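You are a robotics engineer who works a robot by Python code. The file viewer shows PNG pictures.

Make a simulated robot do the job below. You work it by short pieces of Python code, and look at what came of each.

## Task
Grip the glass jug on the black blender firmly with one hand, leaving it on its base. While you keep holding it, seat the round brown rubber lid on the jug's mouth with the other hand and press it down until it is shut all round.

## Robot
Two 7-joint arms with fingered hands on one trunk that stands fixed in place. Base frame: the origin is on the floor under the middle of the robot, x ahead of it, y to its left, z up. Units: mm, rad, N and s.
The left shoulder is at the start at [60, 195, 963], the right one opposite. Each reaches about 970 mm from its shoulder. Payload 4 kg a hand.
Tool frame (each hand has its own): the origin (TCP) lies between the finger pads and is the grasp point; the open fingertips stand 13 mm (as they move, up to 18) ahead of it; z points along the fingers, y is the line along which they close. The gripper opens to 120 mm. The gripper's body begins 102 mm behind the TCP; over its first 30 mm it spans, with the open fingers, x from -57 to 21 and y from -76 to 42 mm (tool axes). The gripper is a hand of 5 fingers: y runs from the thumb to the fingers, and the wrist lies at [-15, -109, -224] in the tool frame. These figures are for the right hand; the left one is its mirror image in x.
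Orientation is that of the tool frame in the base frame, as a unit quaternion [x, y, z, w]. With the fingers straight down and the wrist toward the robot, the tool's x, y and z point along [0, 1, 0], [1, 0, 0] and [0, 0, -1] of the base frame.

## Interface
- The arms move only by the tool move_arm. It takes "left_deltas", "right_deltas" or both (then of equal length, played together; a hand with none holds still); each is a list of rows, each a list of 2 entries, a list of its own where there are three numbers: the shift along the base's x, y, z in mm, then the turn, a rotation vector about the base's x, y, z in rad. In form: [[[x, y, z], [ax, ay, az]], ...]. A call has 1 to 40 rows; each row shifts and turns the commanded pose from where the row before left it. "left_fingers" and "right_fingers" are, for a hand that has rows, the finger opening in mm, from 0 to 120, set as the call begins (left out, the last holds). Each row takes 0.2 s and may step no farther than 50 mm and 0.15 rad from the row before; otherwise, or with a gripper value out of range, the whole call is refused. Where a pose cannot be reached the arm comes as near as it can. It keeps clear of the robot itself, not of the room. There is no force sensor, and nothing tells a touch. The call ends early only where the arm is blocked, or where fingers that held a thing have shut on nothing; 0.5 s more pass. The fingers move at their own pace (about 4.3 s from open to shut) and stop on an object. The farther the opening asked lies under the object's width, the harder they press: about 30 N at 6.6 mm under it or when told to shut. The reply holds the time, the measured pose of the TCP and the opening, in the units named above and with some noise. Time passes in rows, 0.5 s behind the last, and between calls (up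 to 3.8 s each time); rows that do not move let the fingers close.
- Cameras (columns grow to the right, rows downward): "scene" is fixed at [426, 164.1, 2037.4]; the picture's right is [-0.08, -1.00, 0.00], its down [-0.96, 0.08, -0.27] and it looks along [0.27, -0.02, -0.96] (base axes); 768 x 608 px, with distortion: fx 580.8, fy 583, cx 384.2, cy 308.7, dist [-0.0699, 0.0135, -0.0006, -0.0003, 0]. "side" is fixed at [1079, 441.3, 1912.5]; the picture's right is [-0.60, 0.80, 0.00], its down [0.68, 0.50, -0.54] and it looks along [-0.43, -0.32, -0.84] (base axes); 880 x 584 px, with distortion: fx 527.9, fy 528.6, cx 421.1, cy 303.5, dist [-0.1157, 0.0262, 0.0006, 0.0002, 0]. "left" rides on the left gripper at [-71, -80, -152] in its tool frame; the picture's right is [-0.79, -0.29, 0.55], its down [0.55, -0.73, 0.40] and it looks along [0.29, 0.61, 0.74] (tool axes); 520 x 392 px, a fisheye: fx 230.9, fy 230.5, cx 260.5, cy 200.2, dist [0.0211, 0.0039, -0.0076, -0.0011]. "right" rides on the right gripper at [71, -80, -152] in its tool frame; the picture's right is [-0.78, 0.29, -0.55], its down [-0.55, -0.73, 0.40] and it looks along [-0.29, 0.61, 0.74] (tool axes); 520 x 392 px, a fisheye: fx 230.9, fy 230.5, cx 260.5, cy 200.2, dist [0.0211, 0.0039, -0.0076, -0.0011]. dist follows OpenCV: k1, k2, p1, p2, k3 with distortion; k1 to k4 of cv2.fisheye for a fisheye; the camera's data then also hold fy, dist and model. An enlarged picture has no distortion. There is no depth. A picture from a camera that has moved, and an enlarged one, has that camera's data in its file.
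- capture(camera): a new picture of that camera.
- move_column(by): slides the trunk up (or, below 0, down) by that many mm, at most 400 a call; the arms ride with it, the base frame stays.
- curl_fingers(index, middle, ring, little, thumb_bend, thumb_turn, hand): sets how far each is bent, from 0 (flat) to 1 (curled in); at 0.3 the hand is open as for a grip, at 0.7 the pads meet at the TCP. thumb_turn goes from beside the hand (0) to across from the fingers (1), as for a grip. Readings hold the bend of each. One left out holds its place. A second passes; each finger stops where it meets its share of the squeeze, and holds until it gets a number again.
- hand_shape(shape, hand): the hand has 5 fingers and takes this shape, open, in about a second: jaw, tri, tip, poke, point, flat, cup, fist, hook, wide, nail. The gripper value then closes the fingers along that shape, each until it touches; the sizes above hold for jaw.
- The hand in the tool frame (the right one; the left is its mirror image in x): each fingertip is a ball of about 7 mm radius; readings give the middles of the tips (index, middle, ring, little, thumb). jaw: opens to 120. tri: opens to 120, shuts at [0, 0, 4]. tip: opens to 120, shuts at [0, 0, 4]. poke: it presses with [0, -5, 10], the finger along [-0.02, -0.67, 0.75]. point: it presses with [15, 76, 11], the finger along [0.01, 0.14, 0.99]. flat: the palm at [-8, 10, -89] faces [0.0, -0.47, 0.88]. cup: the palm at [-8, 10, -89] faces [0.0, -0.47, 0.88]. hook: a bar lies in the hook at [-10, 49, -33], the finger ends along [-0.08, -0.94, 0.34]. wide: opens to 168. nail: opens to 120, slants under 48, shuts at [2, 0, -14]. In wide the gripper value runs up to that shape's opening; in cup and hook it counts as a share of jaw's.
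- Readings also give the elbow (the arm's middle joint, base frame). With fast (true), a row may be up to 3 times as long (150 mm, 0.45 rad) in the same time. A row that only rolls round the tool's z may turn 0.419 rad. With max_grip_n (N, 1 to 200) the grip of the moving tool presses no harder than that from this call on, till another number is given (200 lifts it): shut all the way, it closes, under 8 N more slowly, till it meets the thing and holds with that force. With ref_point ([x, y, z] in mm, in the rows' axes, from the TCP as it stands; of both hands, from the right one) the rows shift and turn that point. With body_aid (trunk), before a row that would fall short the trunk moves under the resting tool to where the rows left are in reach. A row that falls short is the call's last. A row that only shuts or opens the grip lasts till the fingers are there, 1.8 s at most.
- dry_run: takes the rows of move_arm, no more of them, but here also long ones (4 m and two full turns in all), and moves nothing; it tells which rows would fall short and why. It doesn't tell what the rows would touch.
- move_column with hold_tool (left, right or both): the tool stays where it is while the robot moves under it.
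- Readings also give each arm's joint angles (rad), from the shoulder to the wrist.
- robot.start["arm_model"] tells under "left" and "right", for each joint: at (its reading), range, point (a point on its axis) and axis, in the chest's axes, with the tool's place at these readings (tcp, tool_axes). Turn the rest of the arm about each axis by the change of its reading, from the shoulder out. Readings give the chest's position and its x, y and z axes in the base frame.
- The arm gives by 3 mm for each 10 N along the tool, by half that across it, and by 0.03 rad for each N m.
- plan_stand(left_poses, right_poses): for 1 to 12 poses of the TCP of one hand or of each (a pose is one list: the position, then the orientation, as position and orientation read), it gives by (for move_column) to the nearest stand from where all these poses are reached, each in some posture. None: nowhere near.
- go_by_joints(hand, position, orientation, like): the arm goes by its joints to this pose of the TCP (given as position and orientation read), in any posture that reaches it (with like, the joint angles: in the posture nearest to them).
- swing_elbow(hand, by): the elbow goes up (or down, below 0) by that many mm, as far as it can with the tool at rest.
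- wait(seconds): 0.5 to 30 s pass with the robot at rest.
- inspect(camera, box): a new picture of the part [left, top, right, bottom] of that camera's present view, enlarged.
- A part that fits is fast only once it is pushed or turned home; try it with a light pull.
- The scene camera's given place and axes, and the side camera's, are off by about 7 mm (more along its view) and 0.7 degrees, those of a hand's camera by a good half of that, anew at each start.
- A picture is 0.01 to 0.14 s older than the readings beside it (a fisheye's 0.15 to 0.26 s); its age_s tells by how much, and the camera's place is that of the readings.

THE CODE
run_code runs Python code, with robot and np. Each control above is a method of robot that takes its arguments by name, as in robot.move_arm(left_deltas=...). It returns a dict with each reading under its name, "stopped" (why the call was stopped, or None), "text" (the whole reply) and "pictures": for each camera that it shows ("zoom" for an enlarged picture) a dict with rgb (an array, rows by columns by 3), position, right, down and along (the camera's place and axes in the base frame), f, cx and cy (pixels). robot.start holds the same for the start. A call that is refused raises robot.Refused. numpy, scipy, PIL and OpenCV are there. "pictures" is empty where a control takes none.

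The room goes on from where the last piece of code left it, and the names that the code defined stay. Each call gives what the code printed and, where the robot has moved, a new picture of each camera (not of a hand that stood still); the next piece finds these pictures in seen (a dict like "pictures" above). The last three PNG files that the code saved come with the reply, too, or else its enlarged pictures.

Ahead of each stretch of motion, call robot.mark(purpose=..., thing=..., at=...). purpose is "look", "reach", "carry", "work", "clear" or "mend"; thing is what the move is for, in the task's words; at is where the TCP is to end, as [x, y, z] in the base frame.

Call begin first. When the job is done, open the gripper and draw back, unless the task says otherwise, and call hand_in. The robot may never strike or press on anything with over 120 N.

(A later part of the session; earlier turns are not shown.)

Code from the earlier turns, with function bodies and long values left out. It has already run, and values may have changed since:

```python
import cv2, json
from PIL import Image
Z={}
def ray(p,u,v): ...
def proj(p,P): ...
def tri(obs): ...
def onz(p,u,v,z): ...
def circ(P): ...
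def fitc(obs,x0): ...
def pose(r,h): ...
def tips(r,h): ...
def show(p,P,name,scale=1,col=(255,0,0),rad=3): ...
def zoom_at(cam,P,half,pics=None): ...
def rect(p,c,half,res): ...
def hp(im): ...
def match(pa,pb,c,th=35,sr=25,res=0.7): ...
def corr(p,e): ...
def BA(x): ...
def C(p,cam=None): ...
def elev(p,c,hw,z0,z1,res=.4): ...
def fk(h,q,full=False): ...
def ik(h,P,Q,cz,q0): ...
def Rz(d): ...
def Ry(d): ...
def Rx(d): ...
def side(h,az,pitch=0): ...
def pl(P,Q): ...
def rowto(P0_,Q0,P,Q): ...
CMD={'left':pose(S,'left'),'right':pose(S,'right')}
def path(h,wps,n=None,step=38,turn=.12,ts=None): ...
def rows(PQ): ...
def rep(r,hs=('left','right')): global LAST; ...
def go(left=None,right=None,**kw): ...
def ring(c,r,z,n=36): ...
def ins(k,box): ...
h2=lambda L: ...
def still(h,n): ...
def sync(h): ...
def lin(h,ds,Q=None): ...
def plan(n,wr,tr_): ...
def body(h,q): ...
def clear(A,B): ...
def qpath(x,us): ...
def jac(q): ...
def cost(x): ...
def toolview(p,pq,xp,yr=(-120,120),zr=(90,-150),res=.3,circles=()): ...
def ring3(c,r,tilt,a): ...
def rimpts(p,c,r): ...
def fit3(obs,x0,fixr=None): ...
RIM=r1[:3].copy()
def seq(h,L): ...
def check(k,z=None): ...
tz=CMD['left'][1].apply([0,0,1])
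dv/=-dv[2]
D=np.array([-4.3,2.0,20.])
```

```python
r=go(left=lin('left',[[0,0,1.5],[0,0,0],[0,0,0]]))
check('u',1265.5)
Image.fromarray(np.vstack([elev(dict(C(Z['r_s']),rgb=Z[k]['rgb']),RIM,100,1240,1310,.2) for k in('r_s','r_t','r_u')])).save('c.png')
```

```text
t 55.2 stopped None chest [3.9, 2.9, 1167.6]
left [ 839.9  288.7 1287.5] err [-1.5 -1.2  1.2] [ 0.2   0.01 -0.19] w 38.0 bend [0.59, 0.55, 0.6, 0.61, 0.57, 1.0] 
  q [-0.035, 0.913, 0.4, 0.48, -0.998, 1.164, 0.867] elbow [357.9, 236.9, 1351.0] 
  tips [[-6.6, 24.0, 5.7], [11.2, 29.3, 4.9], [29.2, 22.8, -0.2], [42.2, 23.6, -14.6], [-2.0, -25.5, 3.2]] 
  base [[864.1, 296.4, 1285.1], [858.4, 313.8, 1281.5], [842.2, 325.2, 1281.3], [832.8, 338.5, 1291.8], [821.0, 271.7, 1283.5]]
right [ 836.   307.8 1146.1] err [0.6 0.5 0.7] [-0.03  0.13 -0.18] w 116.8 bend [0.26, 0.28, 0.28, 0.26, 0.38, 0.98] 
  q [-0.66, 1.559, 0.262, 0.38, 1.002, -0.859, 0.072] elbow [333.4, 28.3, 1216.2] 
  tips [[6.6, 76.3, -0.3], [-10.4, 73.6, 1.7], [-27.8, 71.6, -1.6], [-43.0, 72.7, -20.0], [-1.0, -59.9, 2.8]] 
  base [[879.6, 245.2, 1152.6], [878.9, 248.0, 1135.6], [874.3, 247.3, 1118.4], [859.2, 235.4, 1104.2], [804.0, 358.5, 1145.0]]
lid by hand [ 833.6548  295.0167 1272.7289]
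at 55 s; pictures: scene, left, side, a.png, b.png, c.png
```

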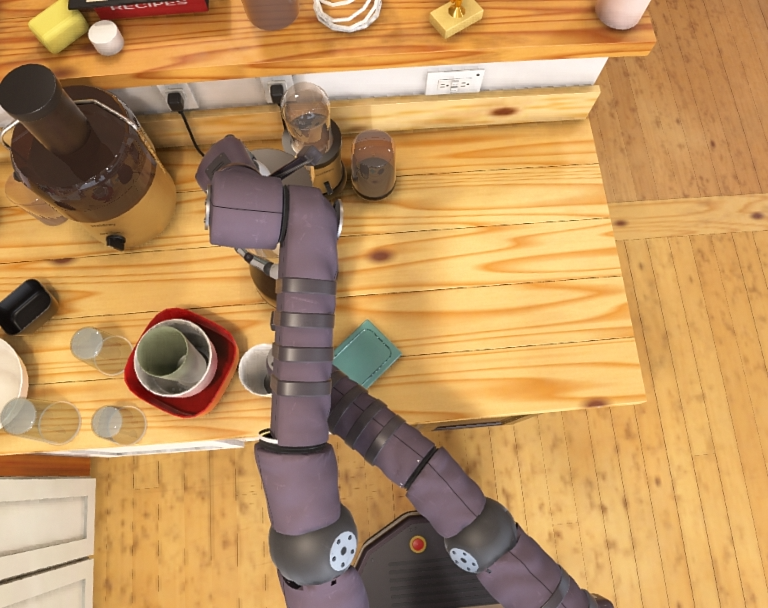

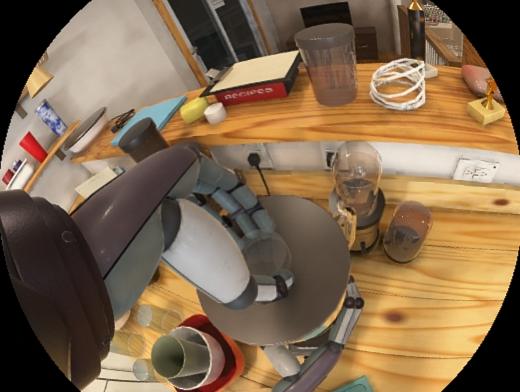

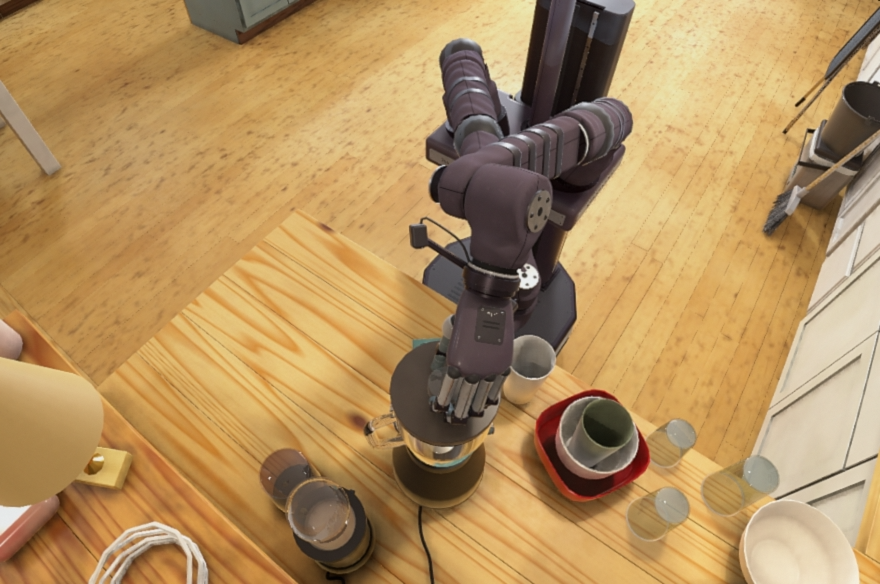

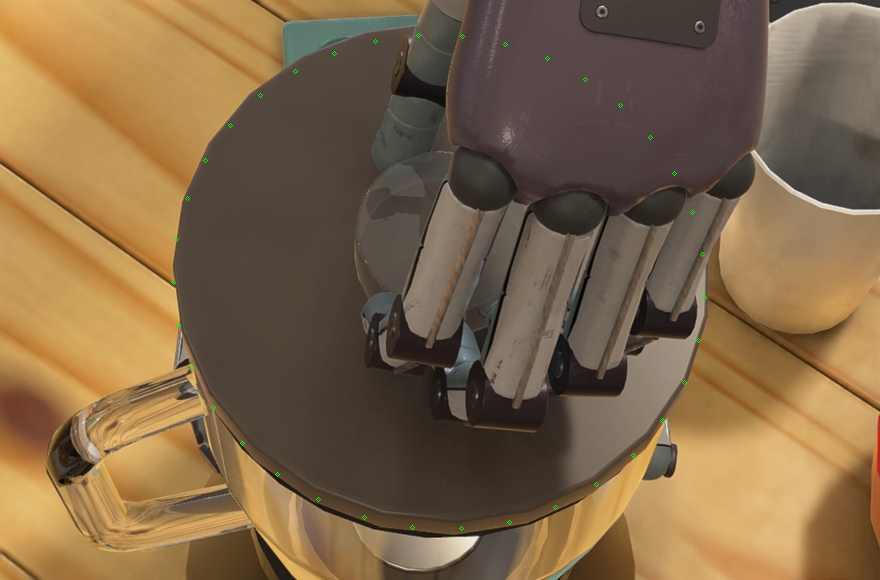

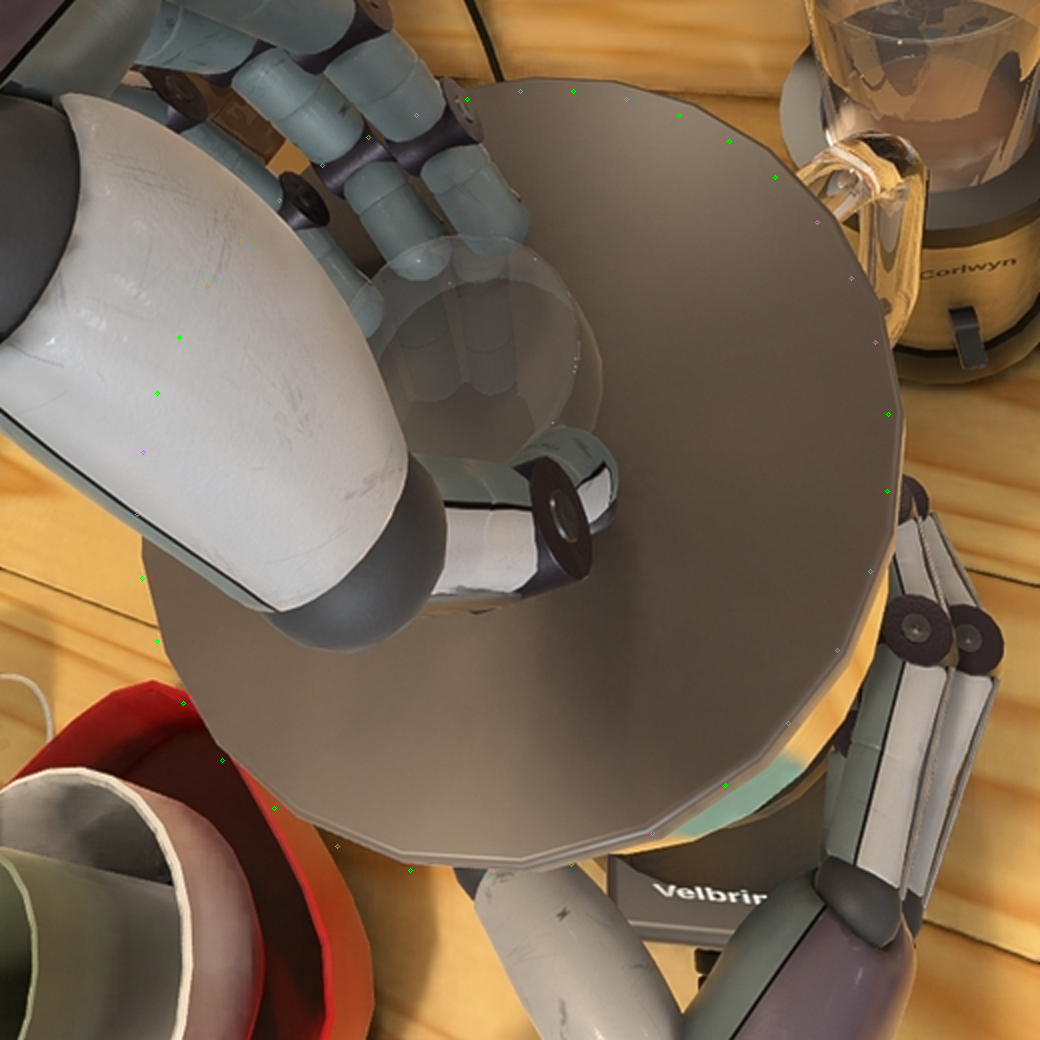

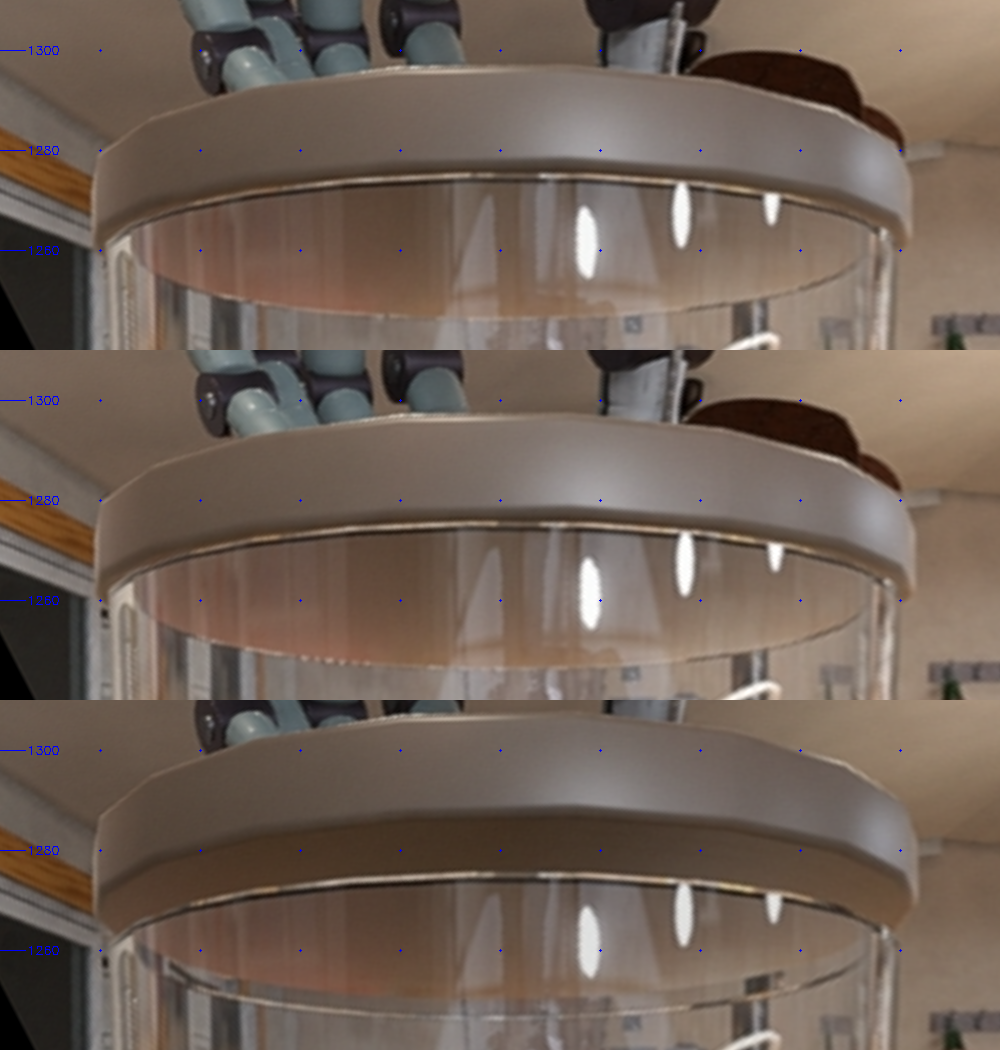

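```python
robot.mark(purpose='work',thing='round brown rubber lid',at=[842,290,1281])
B=CMD['left'][0].copy();Qc=CMD['left'][1];NEU=B+[1.0,.4,-5.8];print(NEU)
L=[(B+d,Qc) for d in np.array([[-3,0,5],[-8,0,13],[-10,0,17],[-7,0,13],[-2,.2,6],[1,.4,1],[1,.4,-1.5],[1,.4,-1.5],[1,.4,-1.5]])]
s_=seq('left',L);d=robot.dry_run(left_deltas=rows(s_))['text'];print(d[:200])
if 'every row' in d:
    r=go(left=s_);check('v')
    Image.fromarray(np.vstack([elev(dict(C(Z['r_s']),rgb=Z[k]['rgb']),RIM,100,1240,1310,.2) for k in('r_s','r_v')])).save('c.png')
```

```text
[ 842.3543  290.3241 1280.4929]
every row is in reach
left fingertips at the last pose, as now bent (base frame): [[865.0, 298.0, 1284.0], [860.0, 314.0, 1280.0], [844.0, 325.0, 1280.0], [834.0, 340.0, 1290.0], [822.0, 272.0, 1282.0
t 57.2 stopped None chest [3.8, 2.9, 1167.5]
left [ 841.8  288.4 1284.6] err [-0.6 -1.9 -0.2] [ 0.15  0.16 -0.21] w 36.7 bend [0.59, 0.56, 0.6, 0.61, 0.58, 1.0] 
  q [-0.01, 0.92, 0.482, 0.49, -1.073, 1.173, 0.881] elbow [358.0, 238.8, 1352.2] 
  tips [[-6.0, 24.5, 4.2], [11.2, 29.3, 4.9], [28.1, 21.2, 0.1], [42.2, 23.6, -14.6], [-2.0, -26.6, 4.4]] 
  base [[865.8, 297.2, 1283.5], [860.3, 313.5, 1278.6], [843.5, 323.0, 1278.3], [834.8, 338.2, 1288.9], [822.2, 270.5, 1279.4]]
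right [ 836.   307.9 1146. ] err [0.6 0.6 0.6] [-0.19  0.08 -0.02] w 116.7 bend [0.26, 0.28, 0.28, 0.26, 0.38, 0.98] 
  q [-0.66, 1.559, 0.262, 0.38, 1.002, -0.859, 0.072] elbow [333.4, 28.3, 1216.2] 
  tips [[6.6, 76.3, -0.3], [-10.4, 73.6, 1.7], [-27.8, 71.6, -1.6], [-43.0, 72.7, -20.0], [-1.0, -59.9, 2.8]] 
  base [[879.8, 245.4, 1152.7], [879.1, 248.2, 1135.7], [874.5, 247.4, 1118.5], [859.4, 235.5, 1104.3], [803.9, 358.6, 1144.7]]
lid by hand [ 835.5174  294.7062 1269.8403]
at 57 s; pictures: scene, side, a.png, b.png, c.png
```

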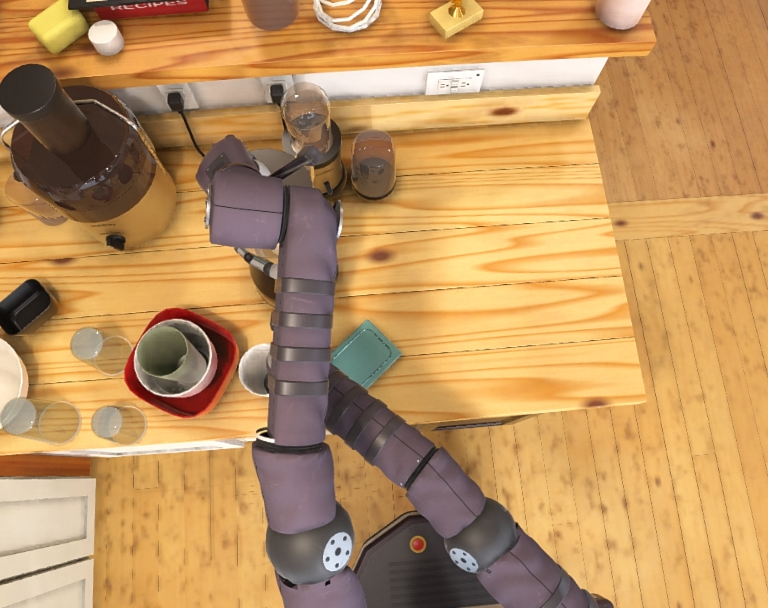

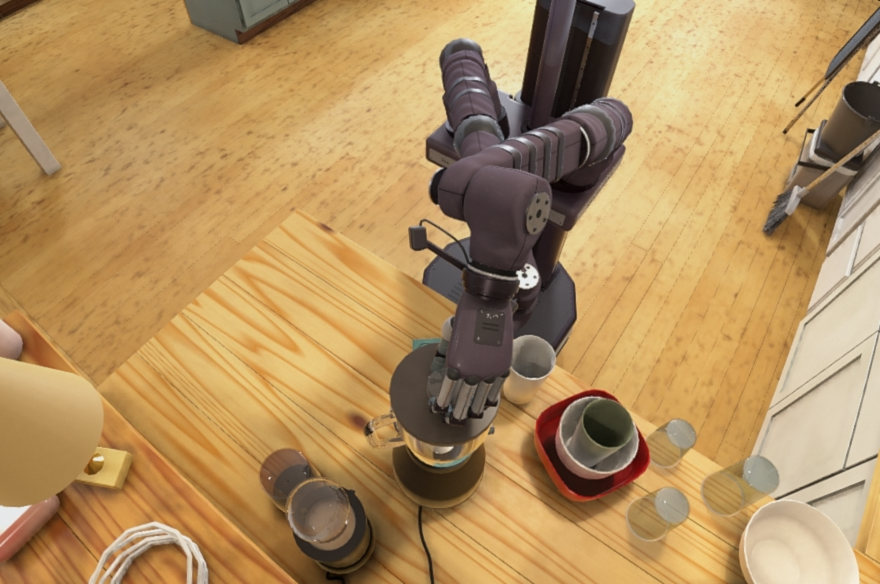

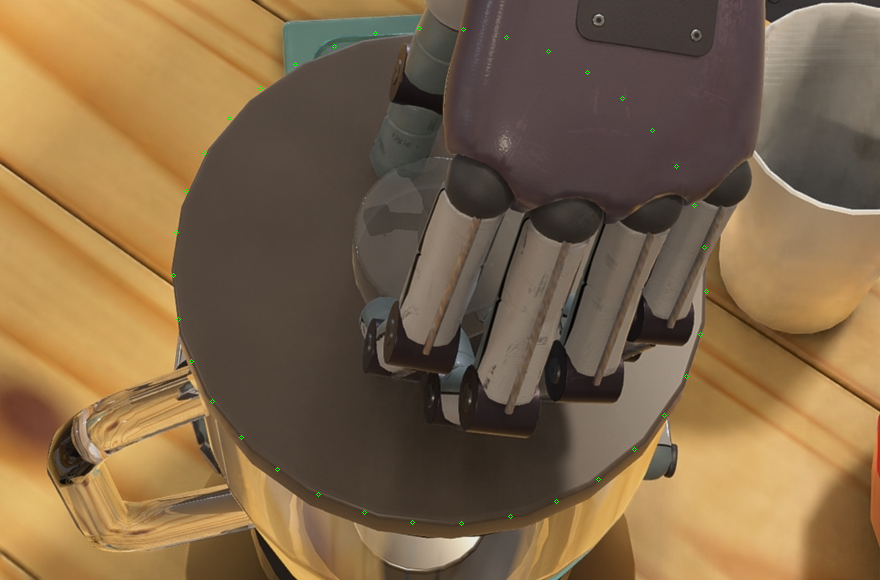

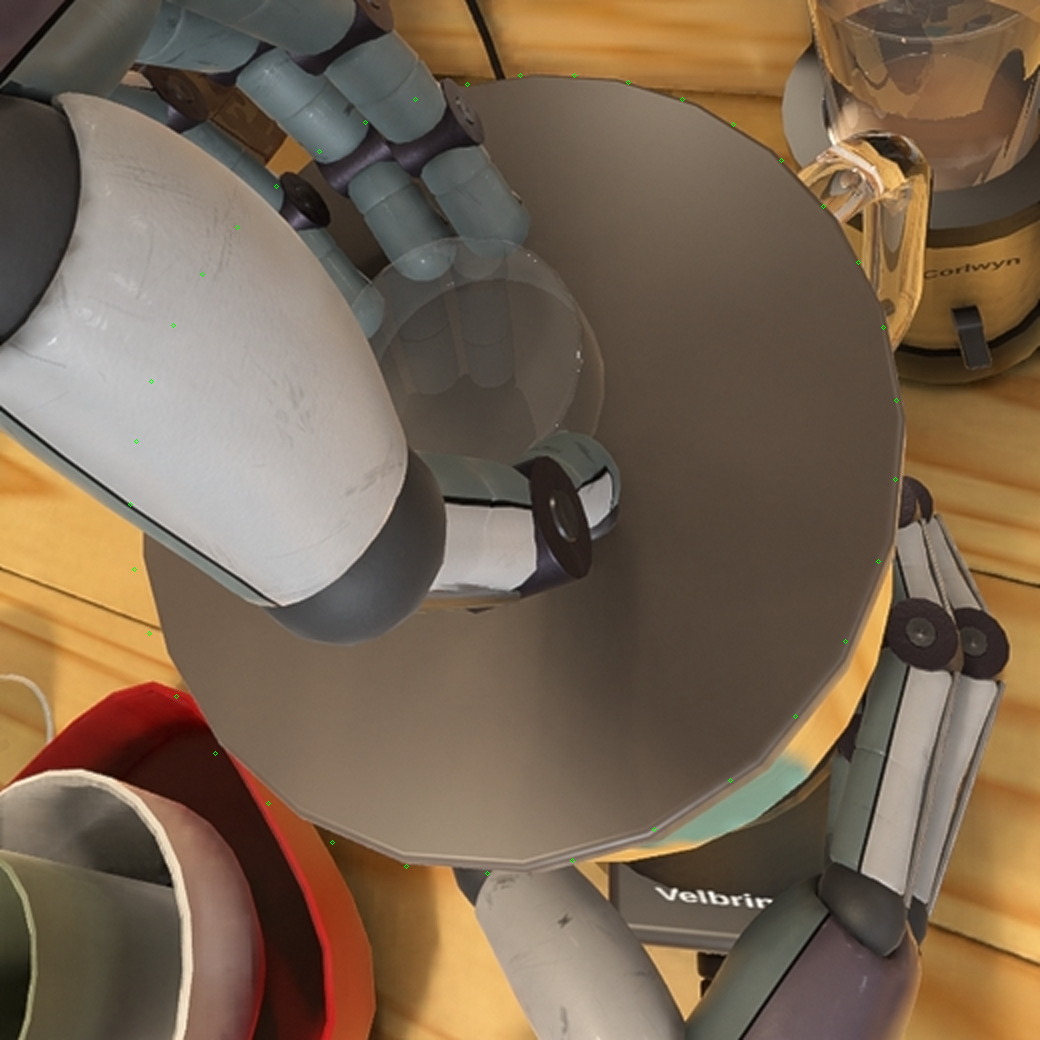

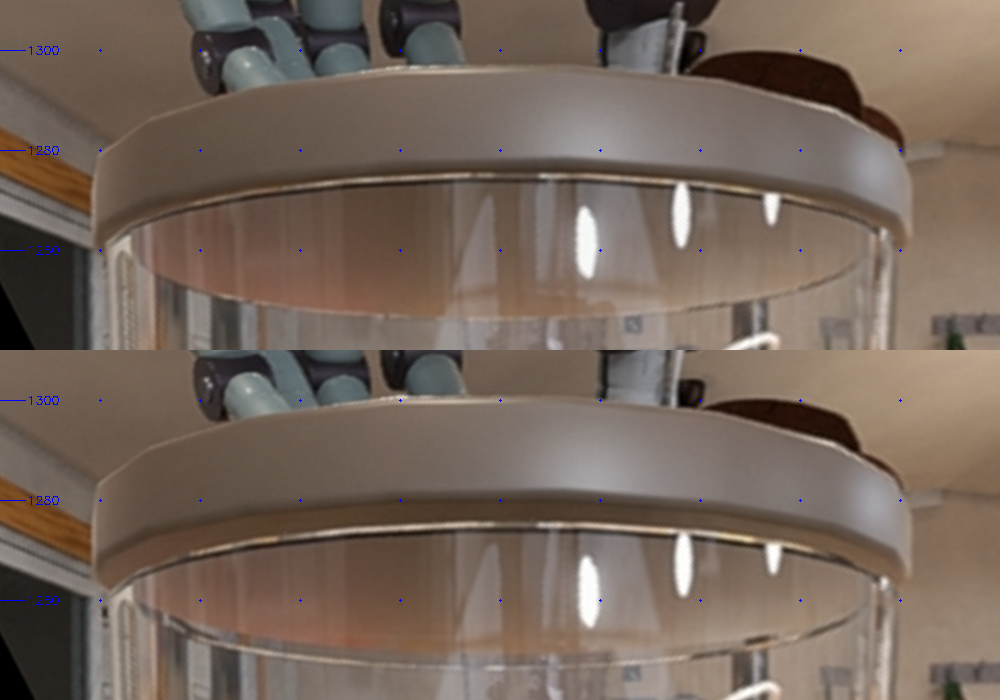

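```python
NEU=CMD['left'][0]+[0,0,-3.1]
r=go(left=lin('left',[[0,0,-3.1]]+[dv*3+[.2,0,0]]*6+[[0,0,0]]*3));check('w')
Image.fromarray(np.vstack([elev(dict(C(Z['r_s']),rgb=Z[k]['rgb']),RIM,100,1240,1310,.2) for k in('r_s','r_w')])).save('c.png')
```

```text
t 59.2 stopped None chest [1.3, 1.7, 1167.5]
left [ 840.4  289.2 1281.2] err [-4.9  0.5 17.5] [-0.11 -0.36 -0.24] w 38.3 bend [0.58, 0.55, 0.6, 0.61, 0.57, 1.0] 
  q [0.017, 0.867, 0.45, 0.609, -1.051, 1.114, 0.934] elbow [350.4, 254.6, 1361.4] 
  tips [[-4.9, 23.5, 4.7], [10.0, 28.7, 5.3], [27.1, 23.0, 0.1], [42.2, 23.6, -14.6], [-2.7, -25.7, 3.2]] 
  base [[863.1, 298.2, 1279.4], [859.2, 312.9, 1275.1], [844.2, 324.0, 1275.1], [833.4, 339.1, 1285.2], [821.7, 271.5, 1277.3]]
right [ 835.8  307.5 1145.1] err [ 0.4  0.2 -0.3] [-0.11 -0.15  0.  ] w 116.8 bend [0.26, 0.28, 0.28, 0.26, 0.38, 0.98] 
  q [-0.658, 1.569, 0.265, 0.365, 1.002, -0.85, 0.063] elbow [331.5, 26.7, 1213.1] 
  tips [[6.6, 76.3, -0.3], [-10.4, 73.6, 1.7], [-27.8, 71.6, -1.6], [-43.0, 72.7, -20.0], [-1.0, -59.9, 2.8]] 
  base [[879.6, 245.0, 1151.9], [879.0, 247.9, 1134.9], [874.4, 247.0, 1117.6], [859.4, 235.1, 1103.4], [803.7, 358.1, 1143.8]]
lid by hand [ 834.2551  295.4412 1266.3549]
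at 59 s; pictures: scene, left, side, a.png, b.png, c.png
```

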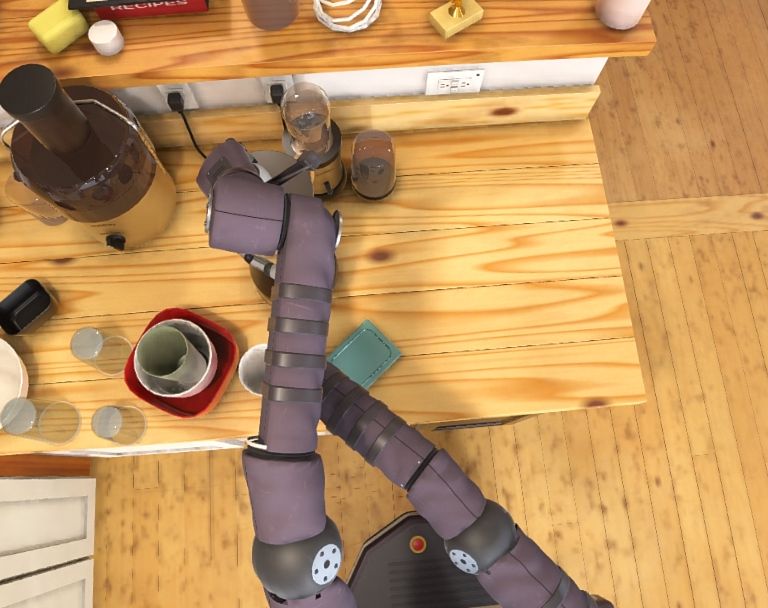

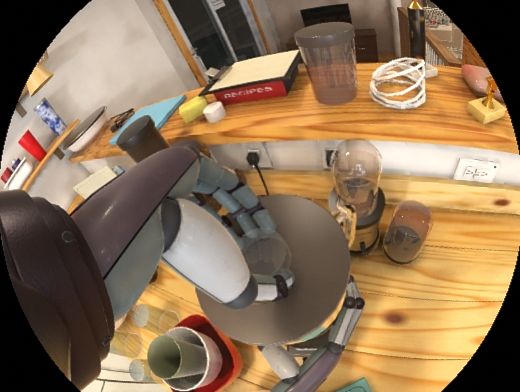

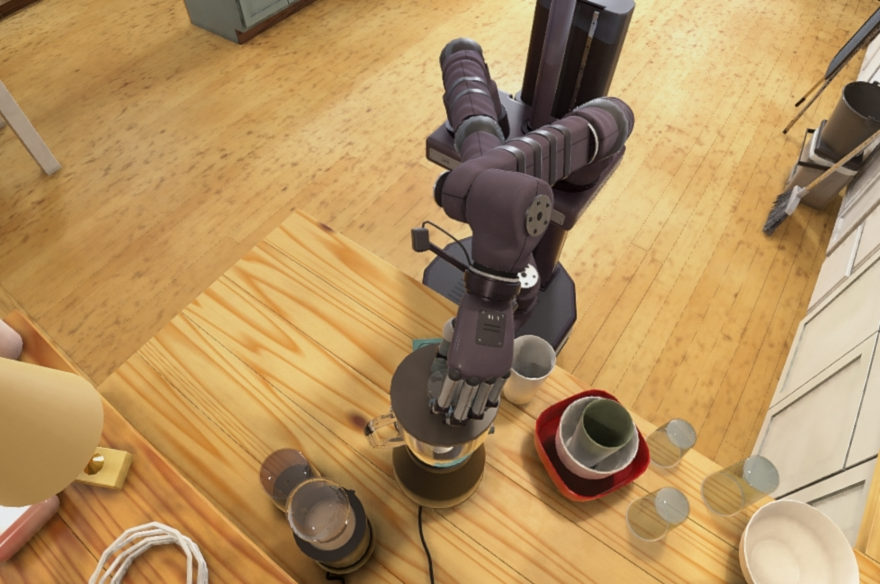

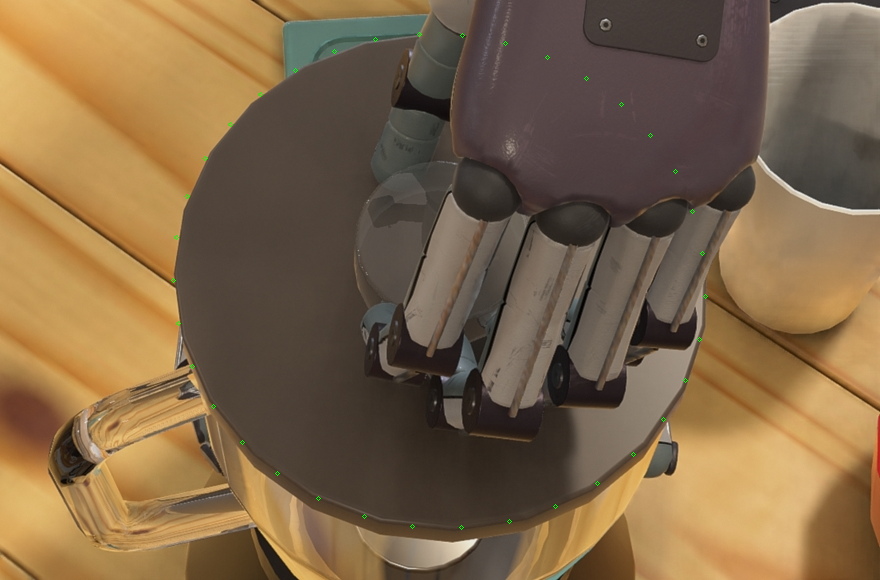

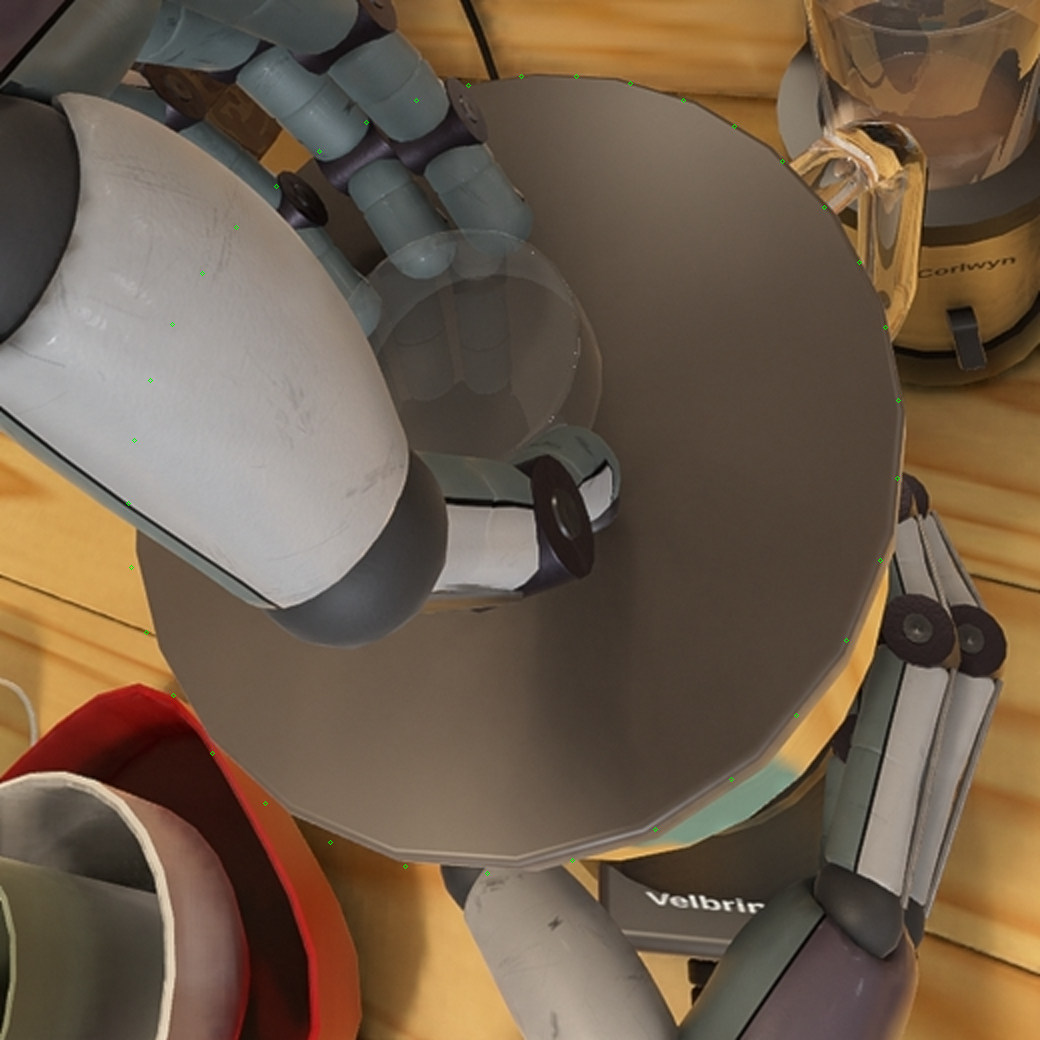

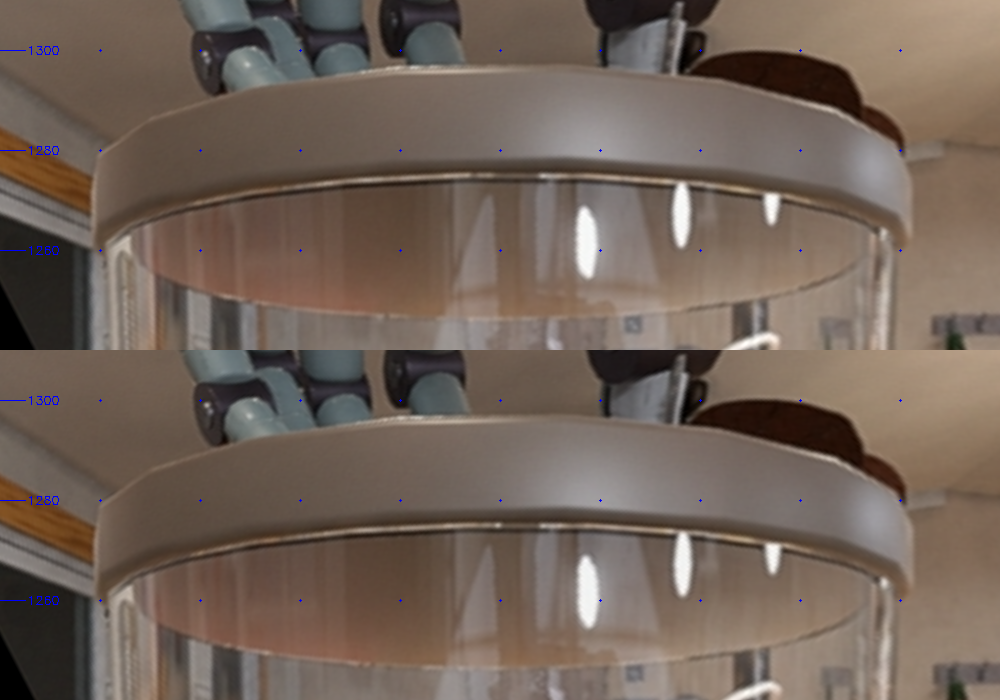

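```python
D=NEU-CMD['left'][0]
r=go(left=lin('left',[D*.25,D*.3,D*.25,D*.15,D*.05,-dv*1.0,-dv*.8]+[[0,0,0]]*5));check('x',1265.5)
Image.fromarray(np.vstack([elev(dict(C(Z['r_s']),rgb=Z[k]['rgb']),RIM,100,1240,1310,.2) for k in('r_w','r_t','r_x')])).save('c.png')
```

```text
t 61.7 stopped None chest [3.3, 1.8, 1167.8]
left [ 841.2  290.2 1283.4] err [-1.  -0.3 -0.1] [ 0.1   0.31 -0.23] w 36.4 bend [0.59, 0.55, 0.6, 0.61, 0.59, 1.0] 
  q [-0.009, 0.913, 0.468, 0.503, -1.058, 1.166, 0.883] elbow [358.4, 239.6, 1351.7] 
  tips [[-4.9, 23.5, 4.7], [10.9, 29.8, 4.9], [27.1, 23.0, 0.1], [42.2, 23.6, -14.6], [-1.8, -27.0, 4.4]] 
  base [[863.9, 299.2, 1281.4], [860.3, 315.3, 1277.4], [844.9, 325.0, 1277.4], [834.2, 340.0, 1287.7], [821.2, 272.2, 1278.2]]
right [ 835.1  308.4 1145.9] err [-0.3  1.1  0.5] [-0.11  0.11 -0.26] w 116.8 bend [0.26, 0.28, 0.28, 0.26, 0.38, 0.98] 
  q [-0.66, 1.559, 0.262, 0.382, 1.002, -0.86, 0.072] elbow [330.3, 26.3, 1217.0] 
  tips [[6.6, 76.3, -0.3], [-10.4, 73.6, 1.7], [-27.8, 71.6, -1.6], [-43.0, 72.7, -20.0], [-1.0, -59.9, 2.8]] 
  base [[878.6, 245.7, 1152.6], [878.0, 248.6, 1135.5], [873.3, 247.8, 1118.3], [858.2, 235.9, 1104.1], [803.2, 359.2, 1144.7]]
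lid by hand [ 834.8801  296.4958 1268.6517]
at 62 s; pictures: scene, side, a.png, b.png, c.png
```

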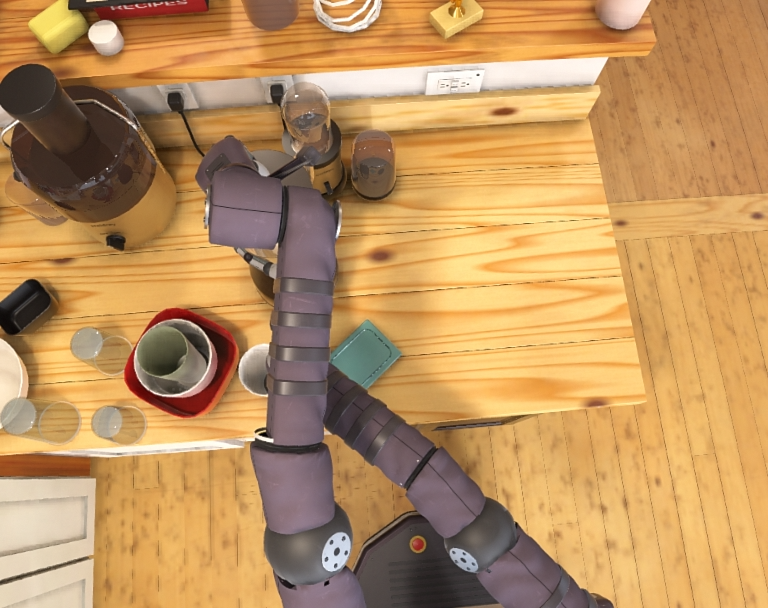

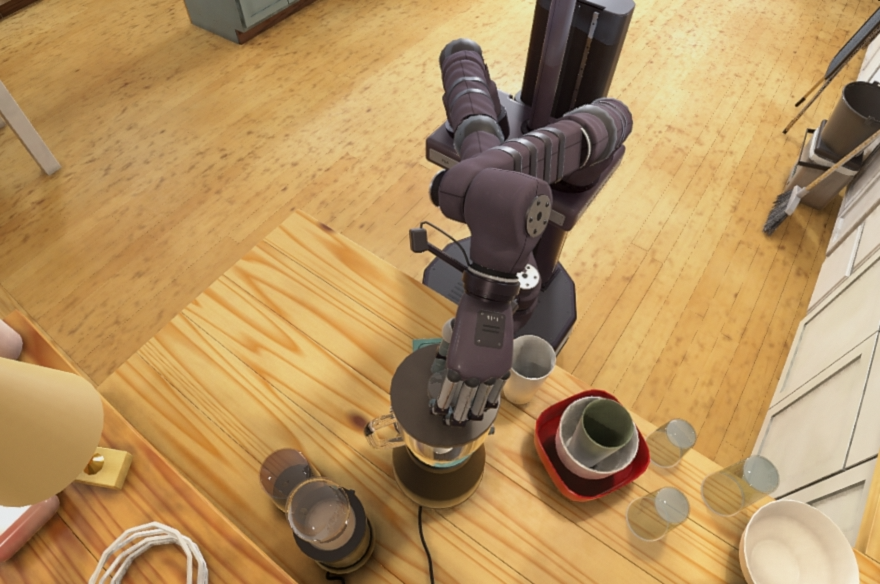

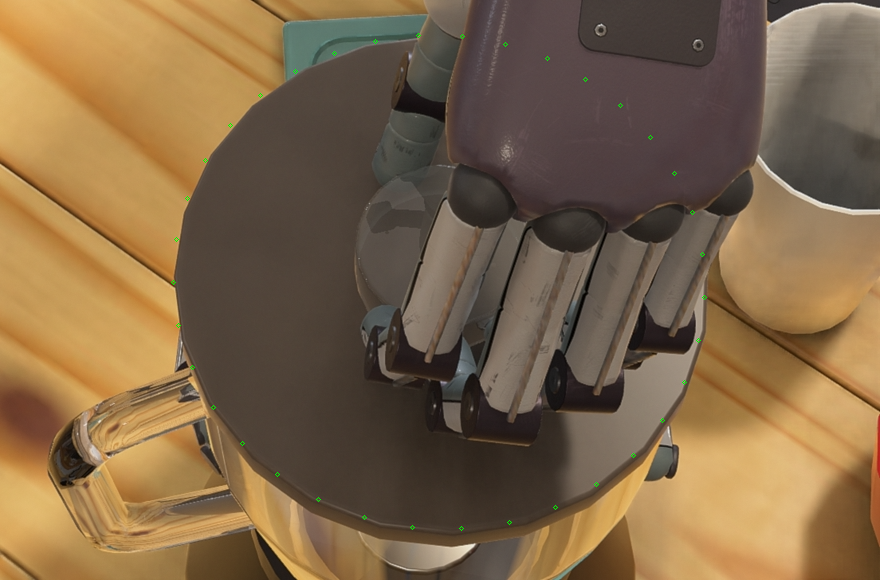

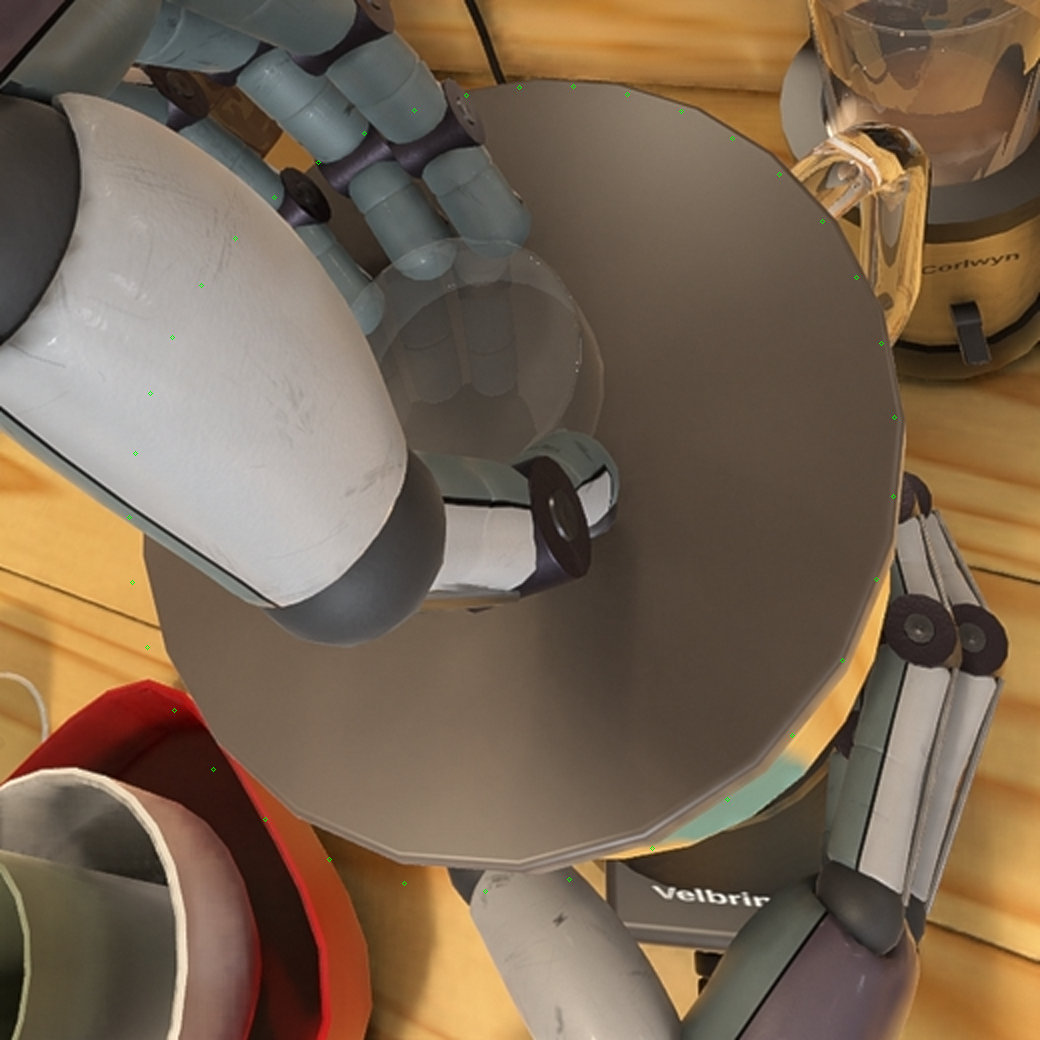

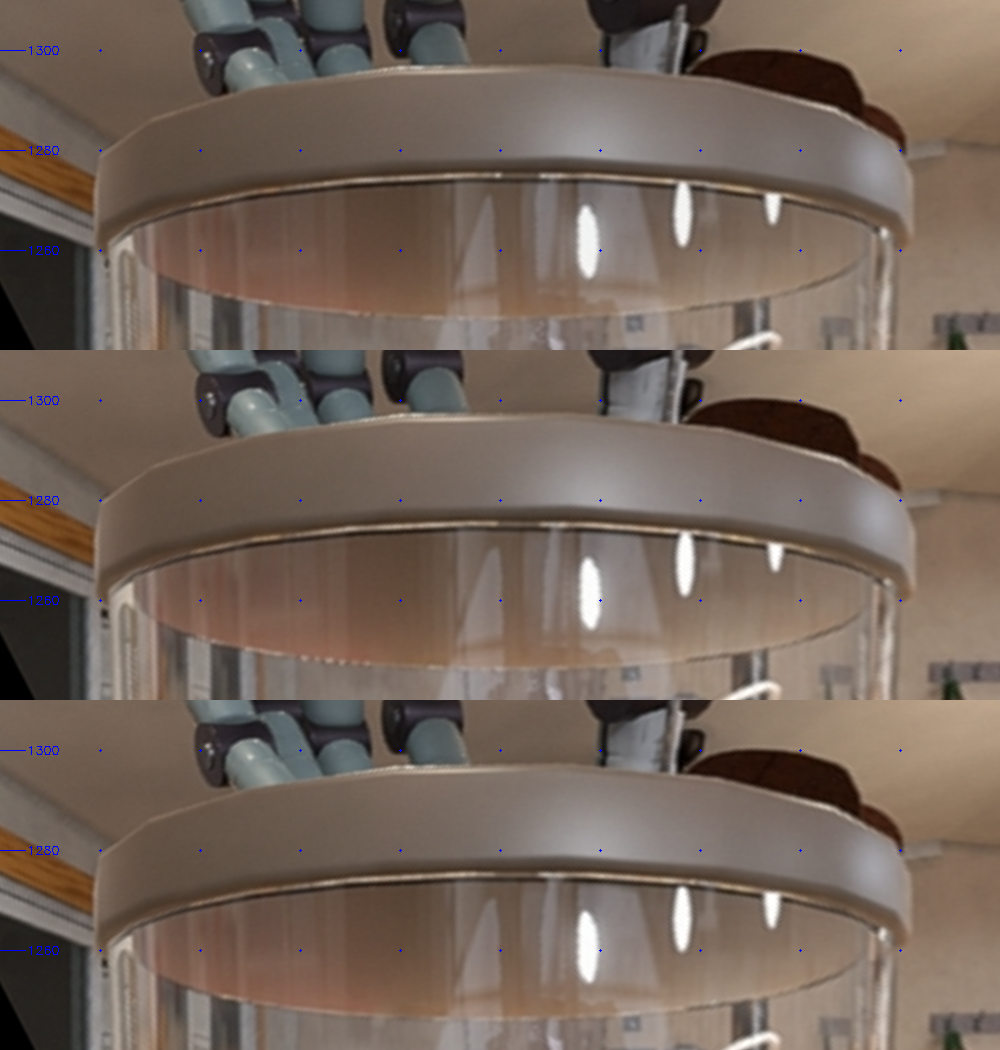

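```python
robot.mark(purpose='clear',thing='round brown rubber lid',at=[660,340,1390])
r=go(left=still('left',1),left_fingers=76);check('y',1265.5)
def shift(a,b,box):
    l,t,r_,bt=box;f=lambda k:Z[k]['rgb'][t:bt,l:r_].astype(np.float32).mean(2)
    W=np.eye(2,3,dtype=np.float32);return cv2.findTransformECC(f(a),f(b),W,cv2.MOTION_TRANSLATION)[1][:,2]
print('hand px (0.26 mm each)',shift('d_x','d_y',[560,5,750,110]),'lid',shift('d_x','d_y',[165,60,330,300]),'handle',shift('d_x','d_y',[40,380,180,555]))
Image.fromarray(np.vstack([elev(dict(C(Z['r_s']),rgb=Z[k]['rgb']),RIM,100,1240,1330,.2) for k in('r_x','r_y')])).save('c.png')
```

```text
t 62.9 stopped None chest [2.8, 1.6, 1167.8]
left [ 840.9  290.7 1285.1] err [-1.3  0.2  1.6] [ 0.15  0.16 -0.21] w 76.1 bend [0.45, 0.45, 0.45, 0.45, 0.45, 0.99] 
  q [-0.01, 0.913, 0.468, 0.499, -1.059, 1.168, 0.881] elbow [358.4, 239.6, 1351.7] 
  tips [[-6.2, 45.3, 4.5], [10.9, 45.2, 4.6], [26.9, 46.3, 0.0], [42.3, 48.3, -15.1], [-0.8, -45.7, 4.5]] 
  base [[881.9, 311.4, 1284.9], [872.4, 324.9, 1280.3], [863.6, 339.0, 1280.6], [853.7, 355.1, 1291.2], [805.2, 262.6, 1278.5]]
right [ 835.1  307.9 1145.7] err [-0.3  0.6  0.3] [-0.16  0.   -0.2 ] w 116.8 bend [0.26, 0.28, 0.28, 0.26, 0.38, 0.98] 
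  q [-0.66, 1.559, 0.262, 0.38, 1.002, -0.859, 0.072] elbow [331.7, 27.0, 1214.8] 
  tips [[6.6, 76.3, -0.3], [-10.4, 73.6, 1.7], [-27.8, 71.6, -1.6], [-43.0, 72.7, -20.0], [-1.0, -59.9, 2.8]] 
  base [[878.7, 245.3, 1152.5], [878.0, 248.1, 1135.4], [873.5, 247.3, 1118.2], [858.3, 235.4, 1104.0], [803.2, 358.7, 1144.4]]
lid by hand [ 834.6174  297.0062 1270.3403]
hand px (0.26 mm each) [ 4.8071 -7.1024] lid [-1.8414 -1.6052] handle [-1.7578 -1.8604]
at 63 s; pictures: scene, left, side, a.png, b.png, c.png
```

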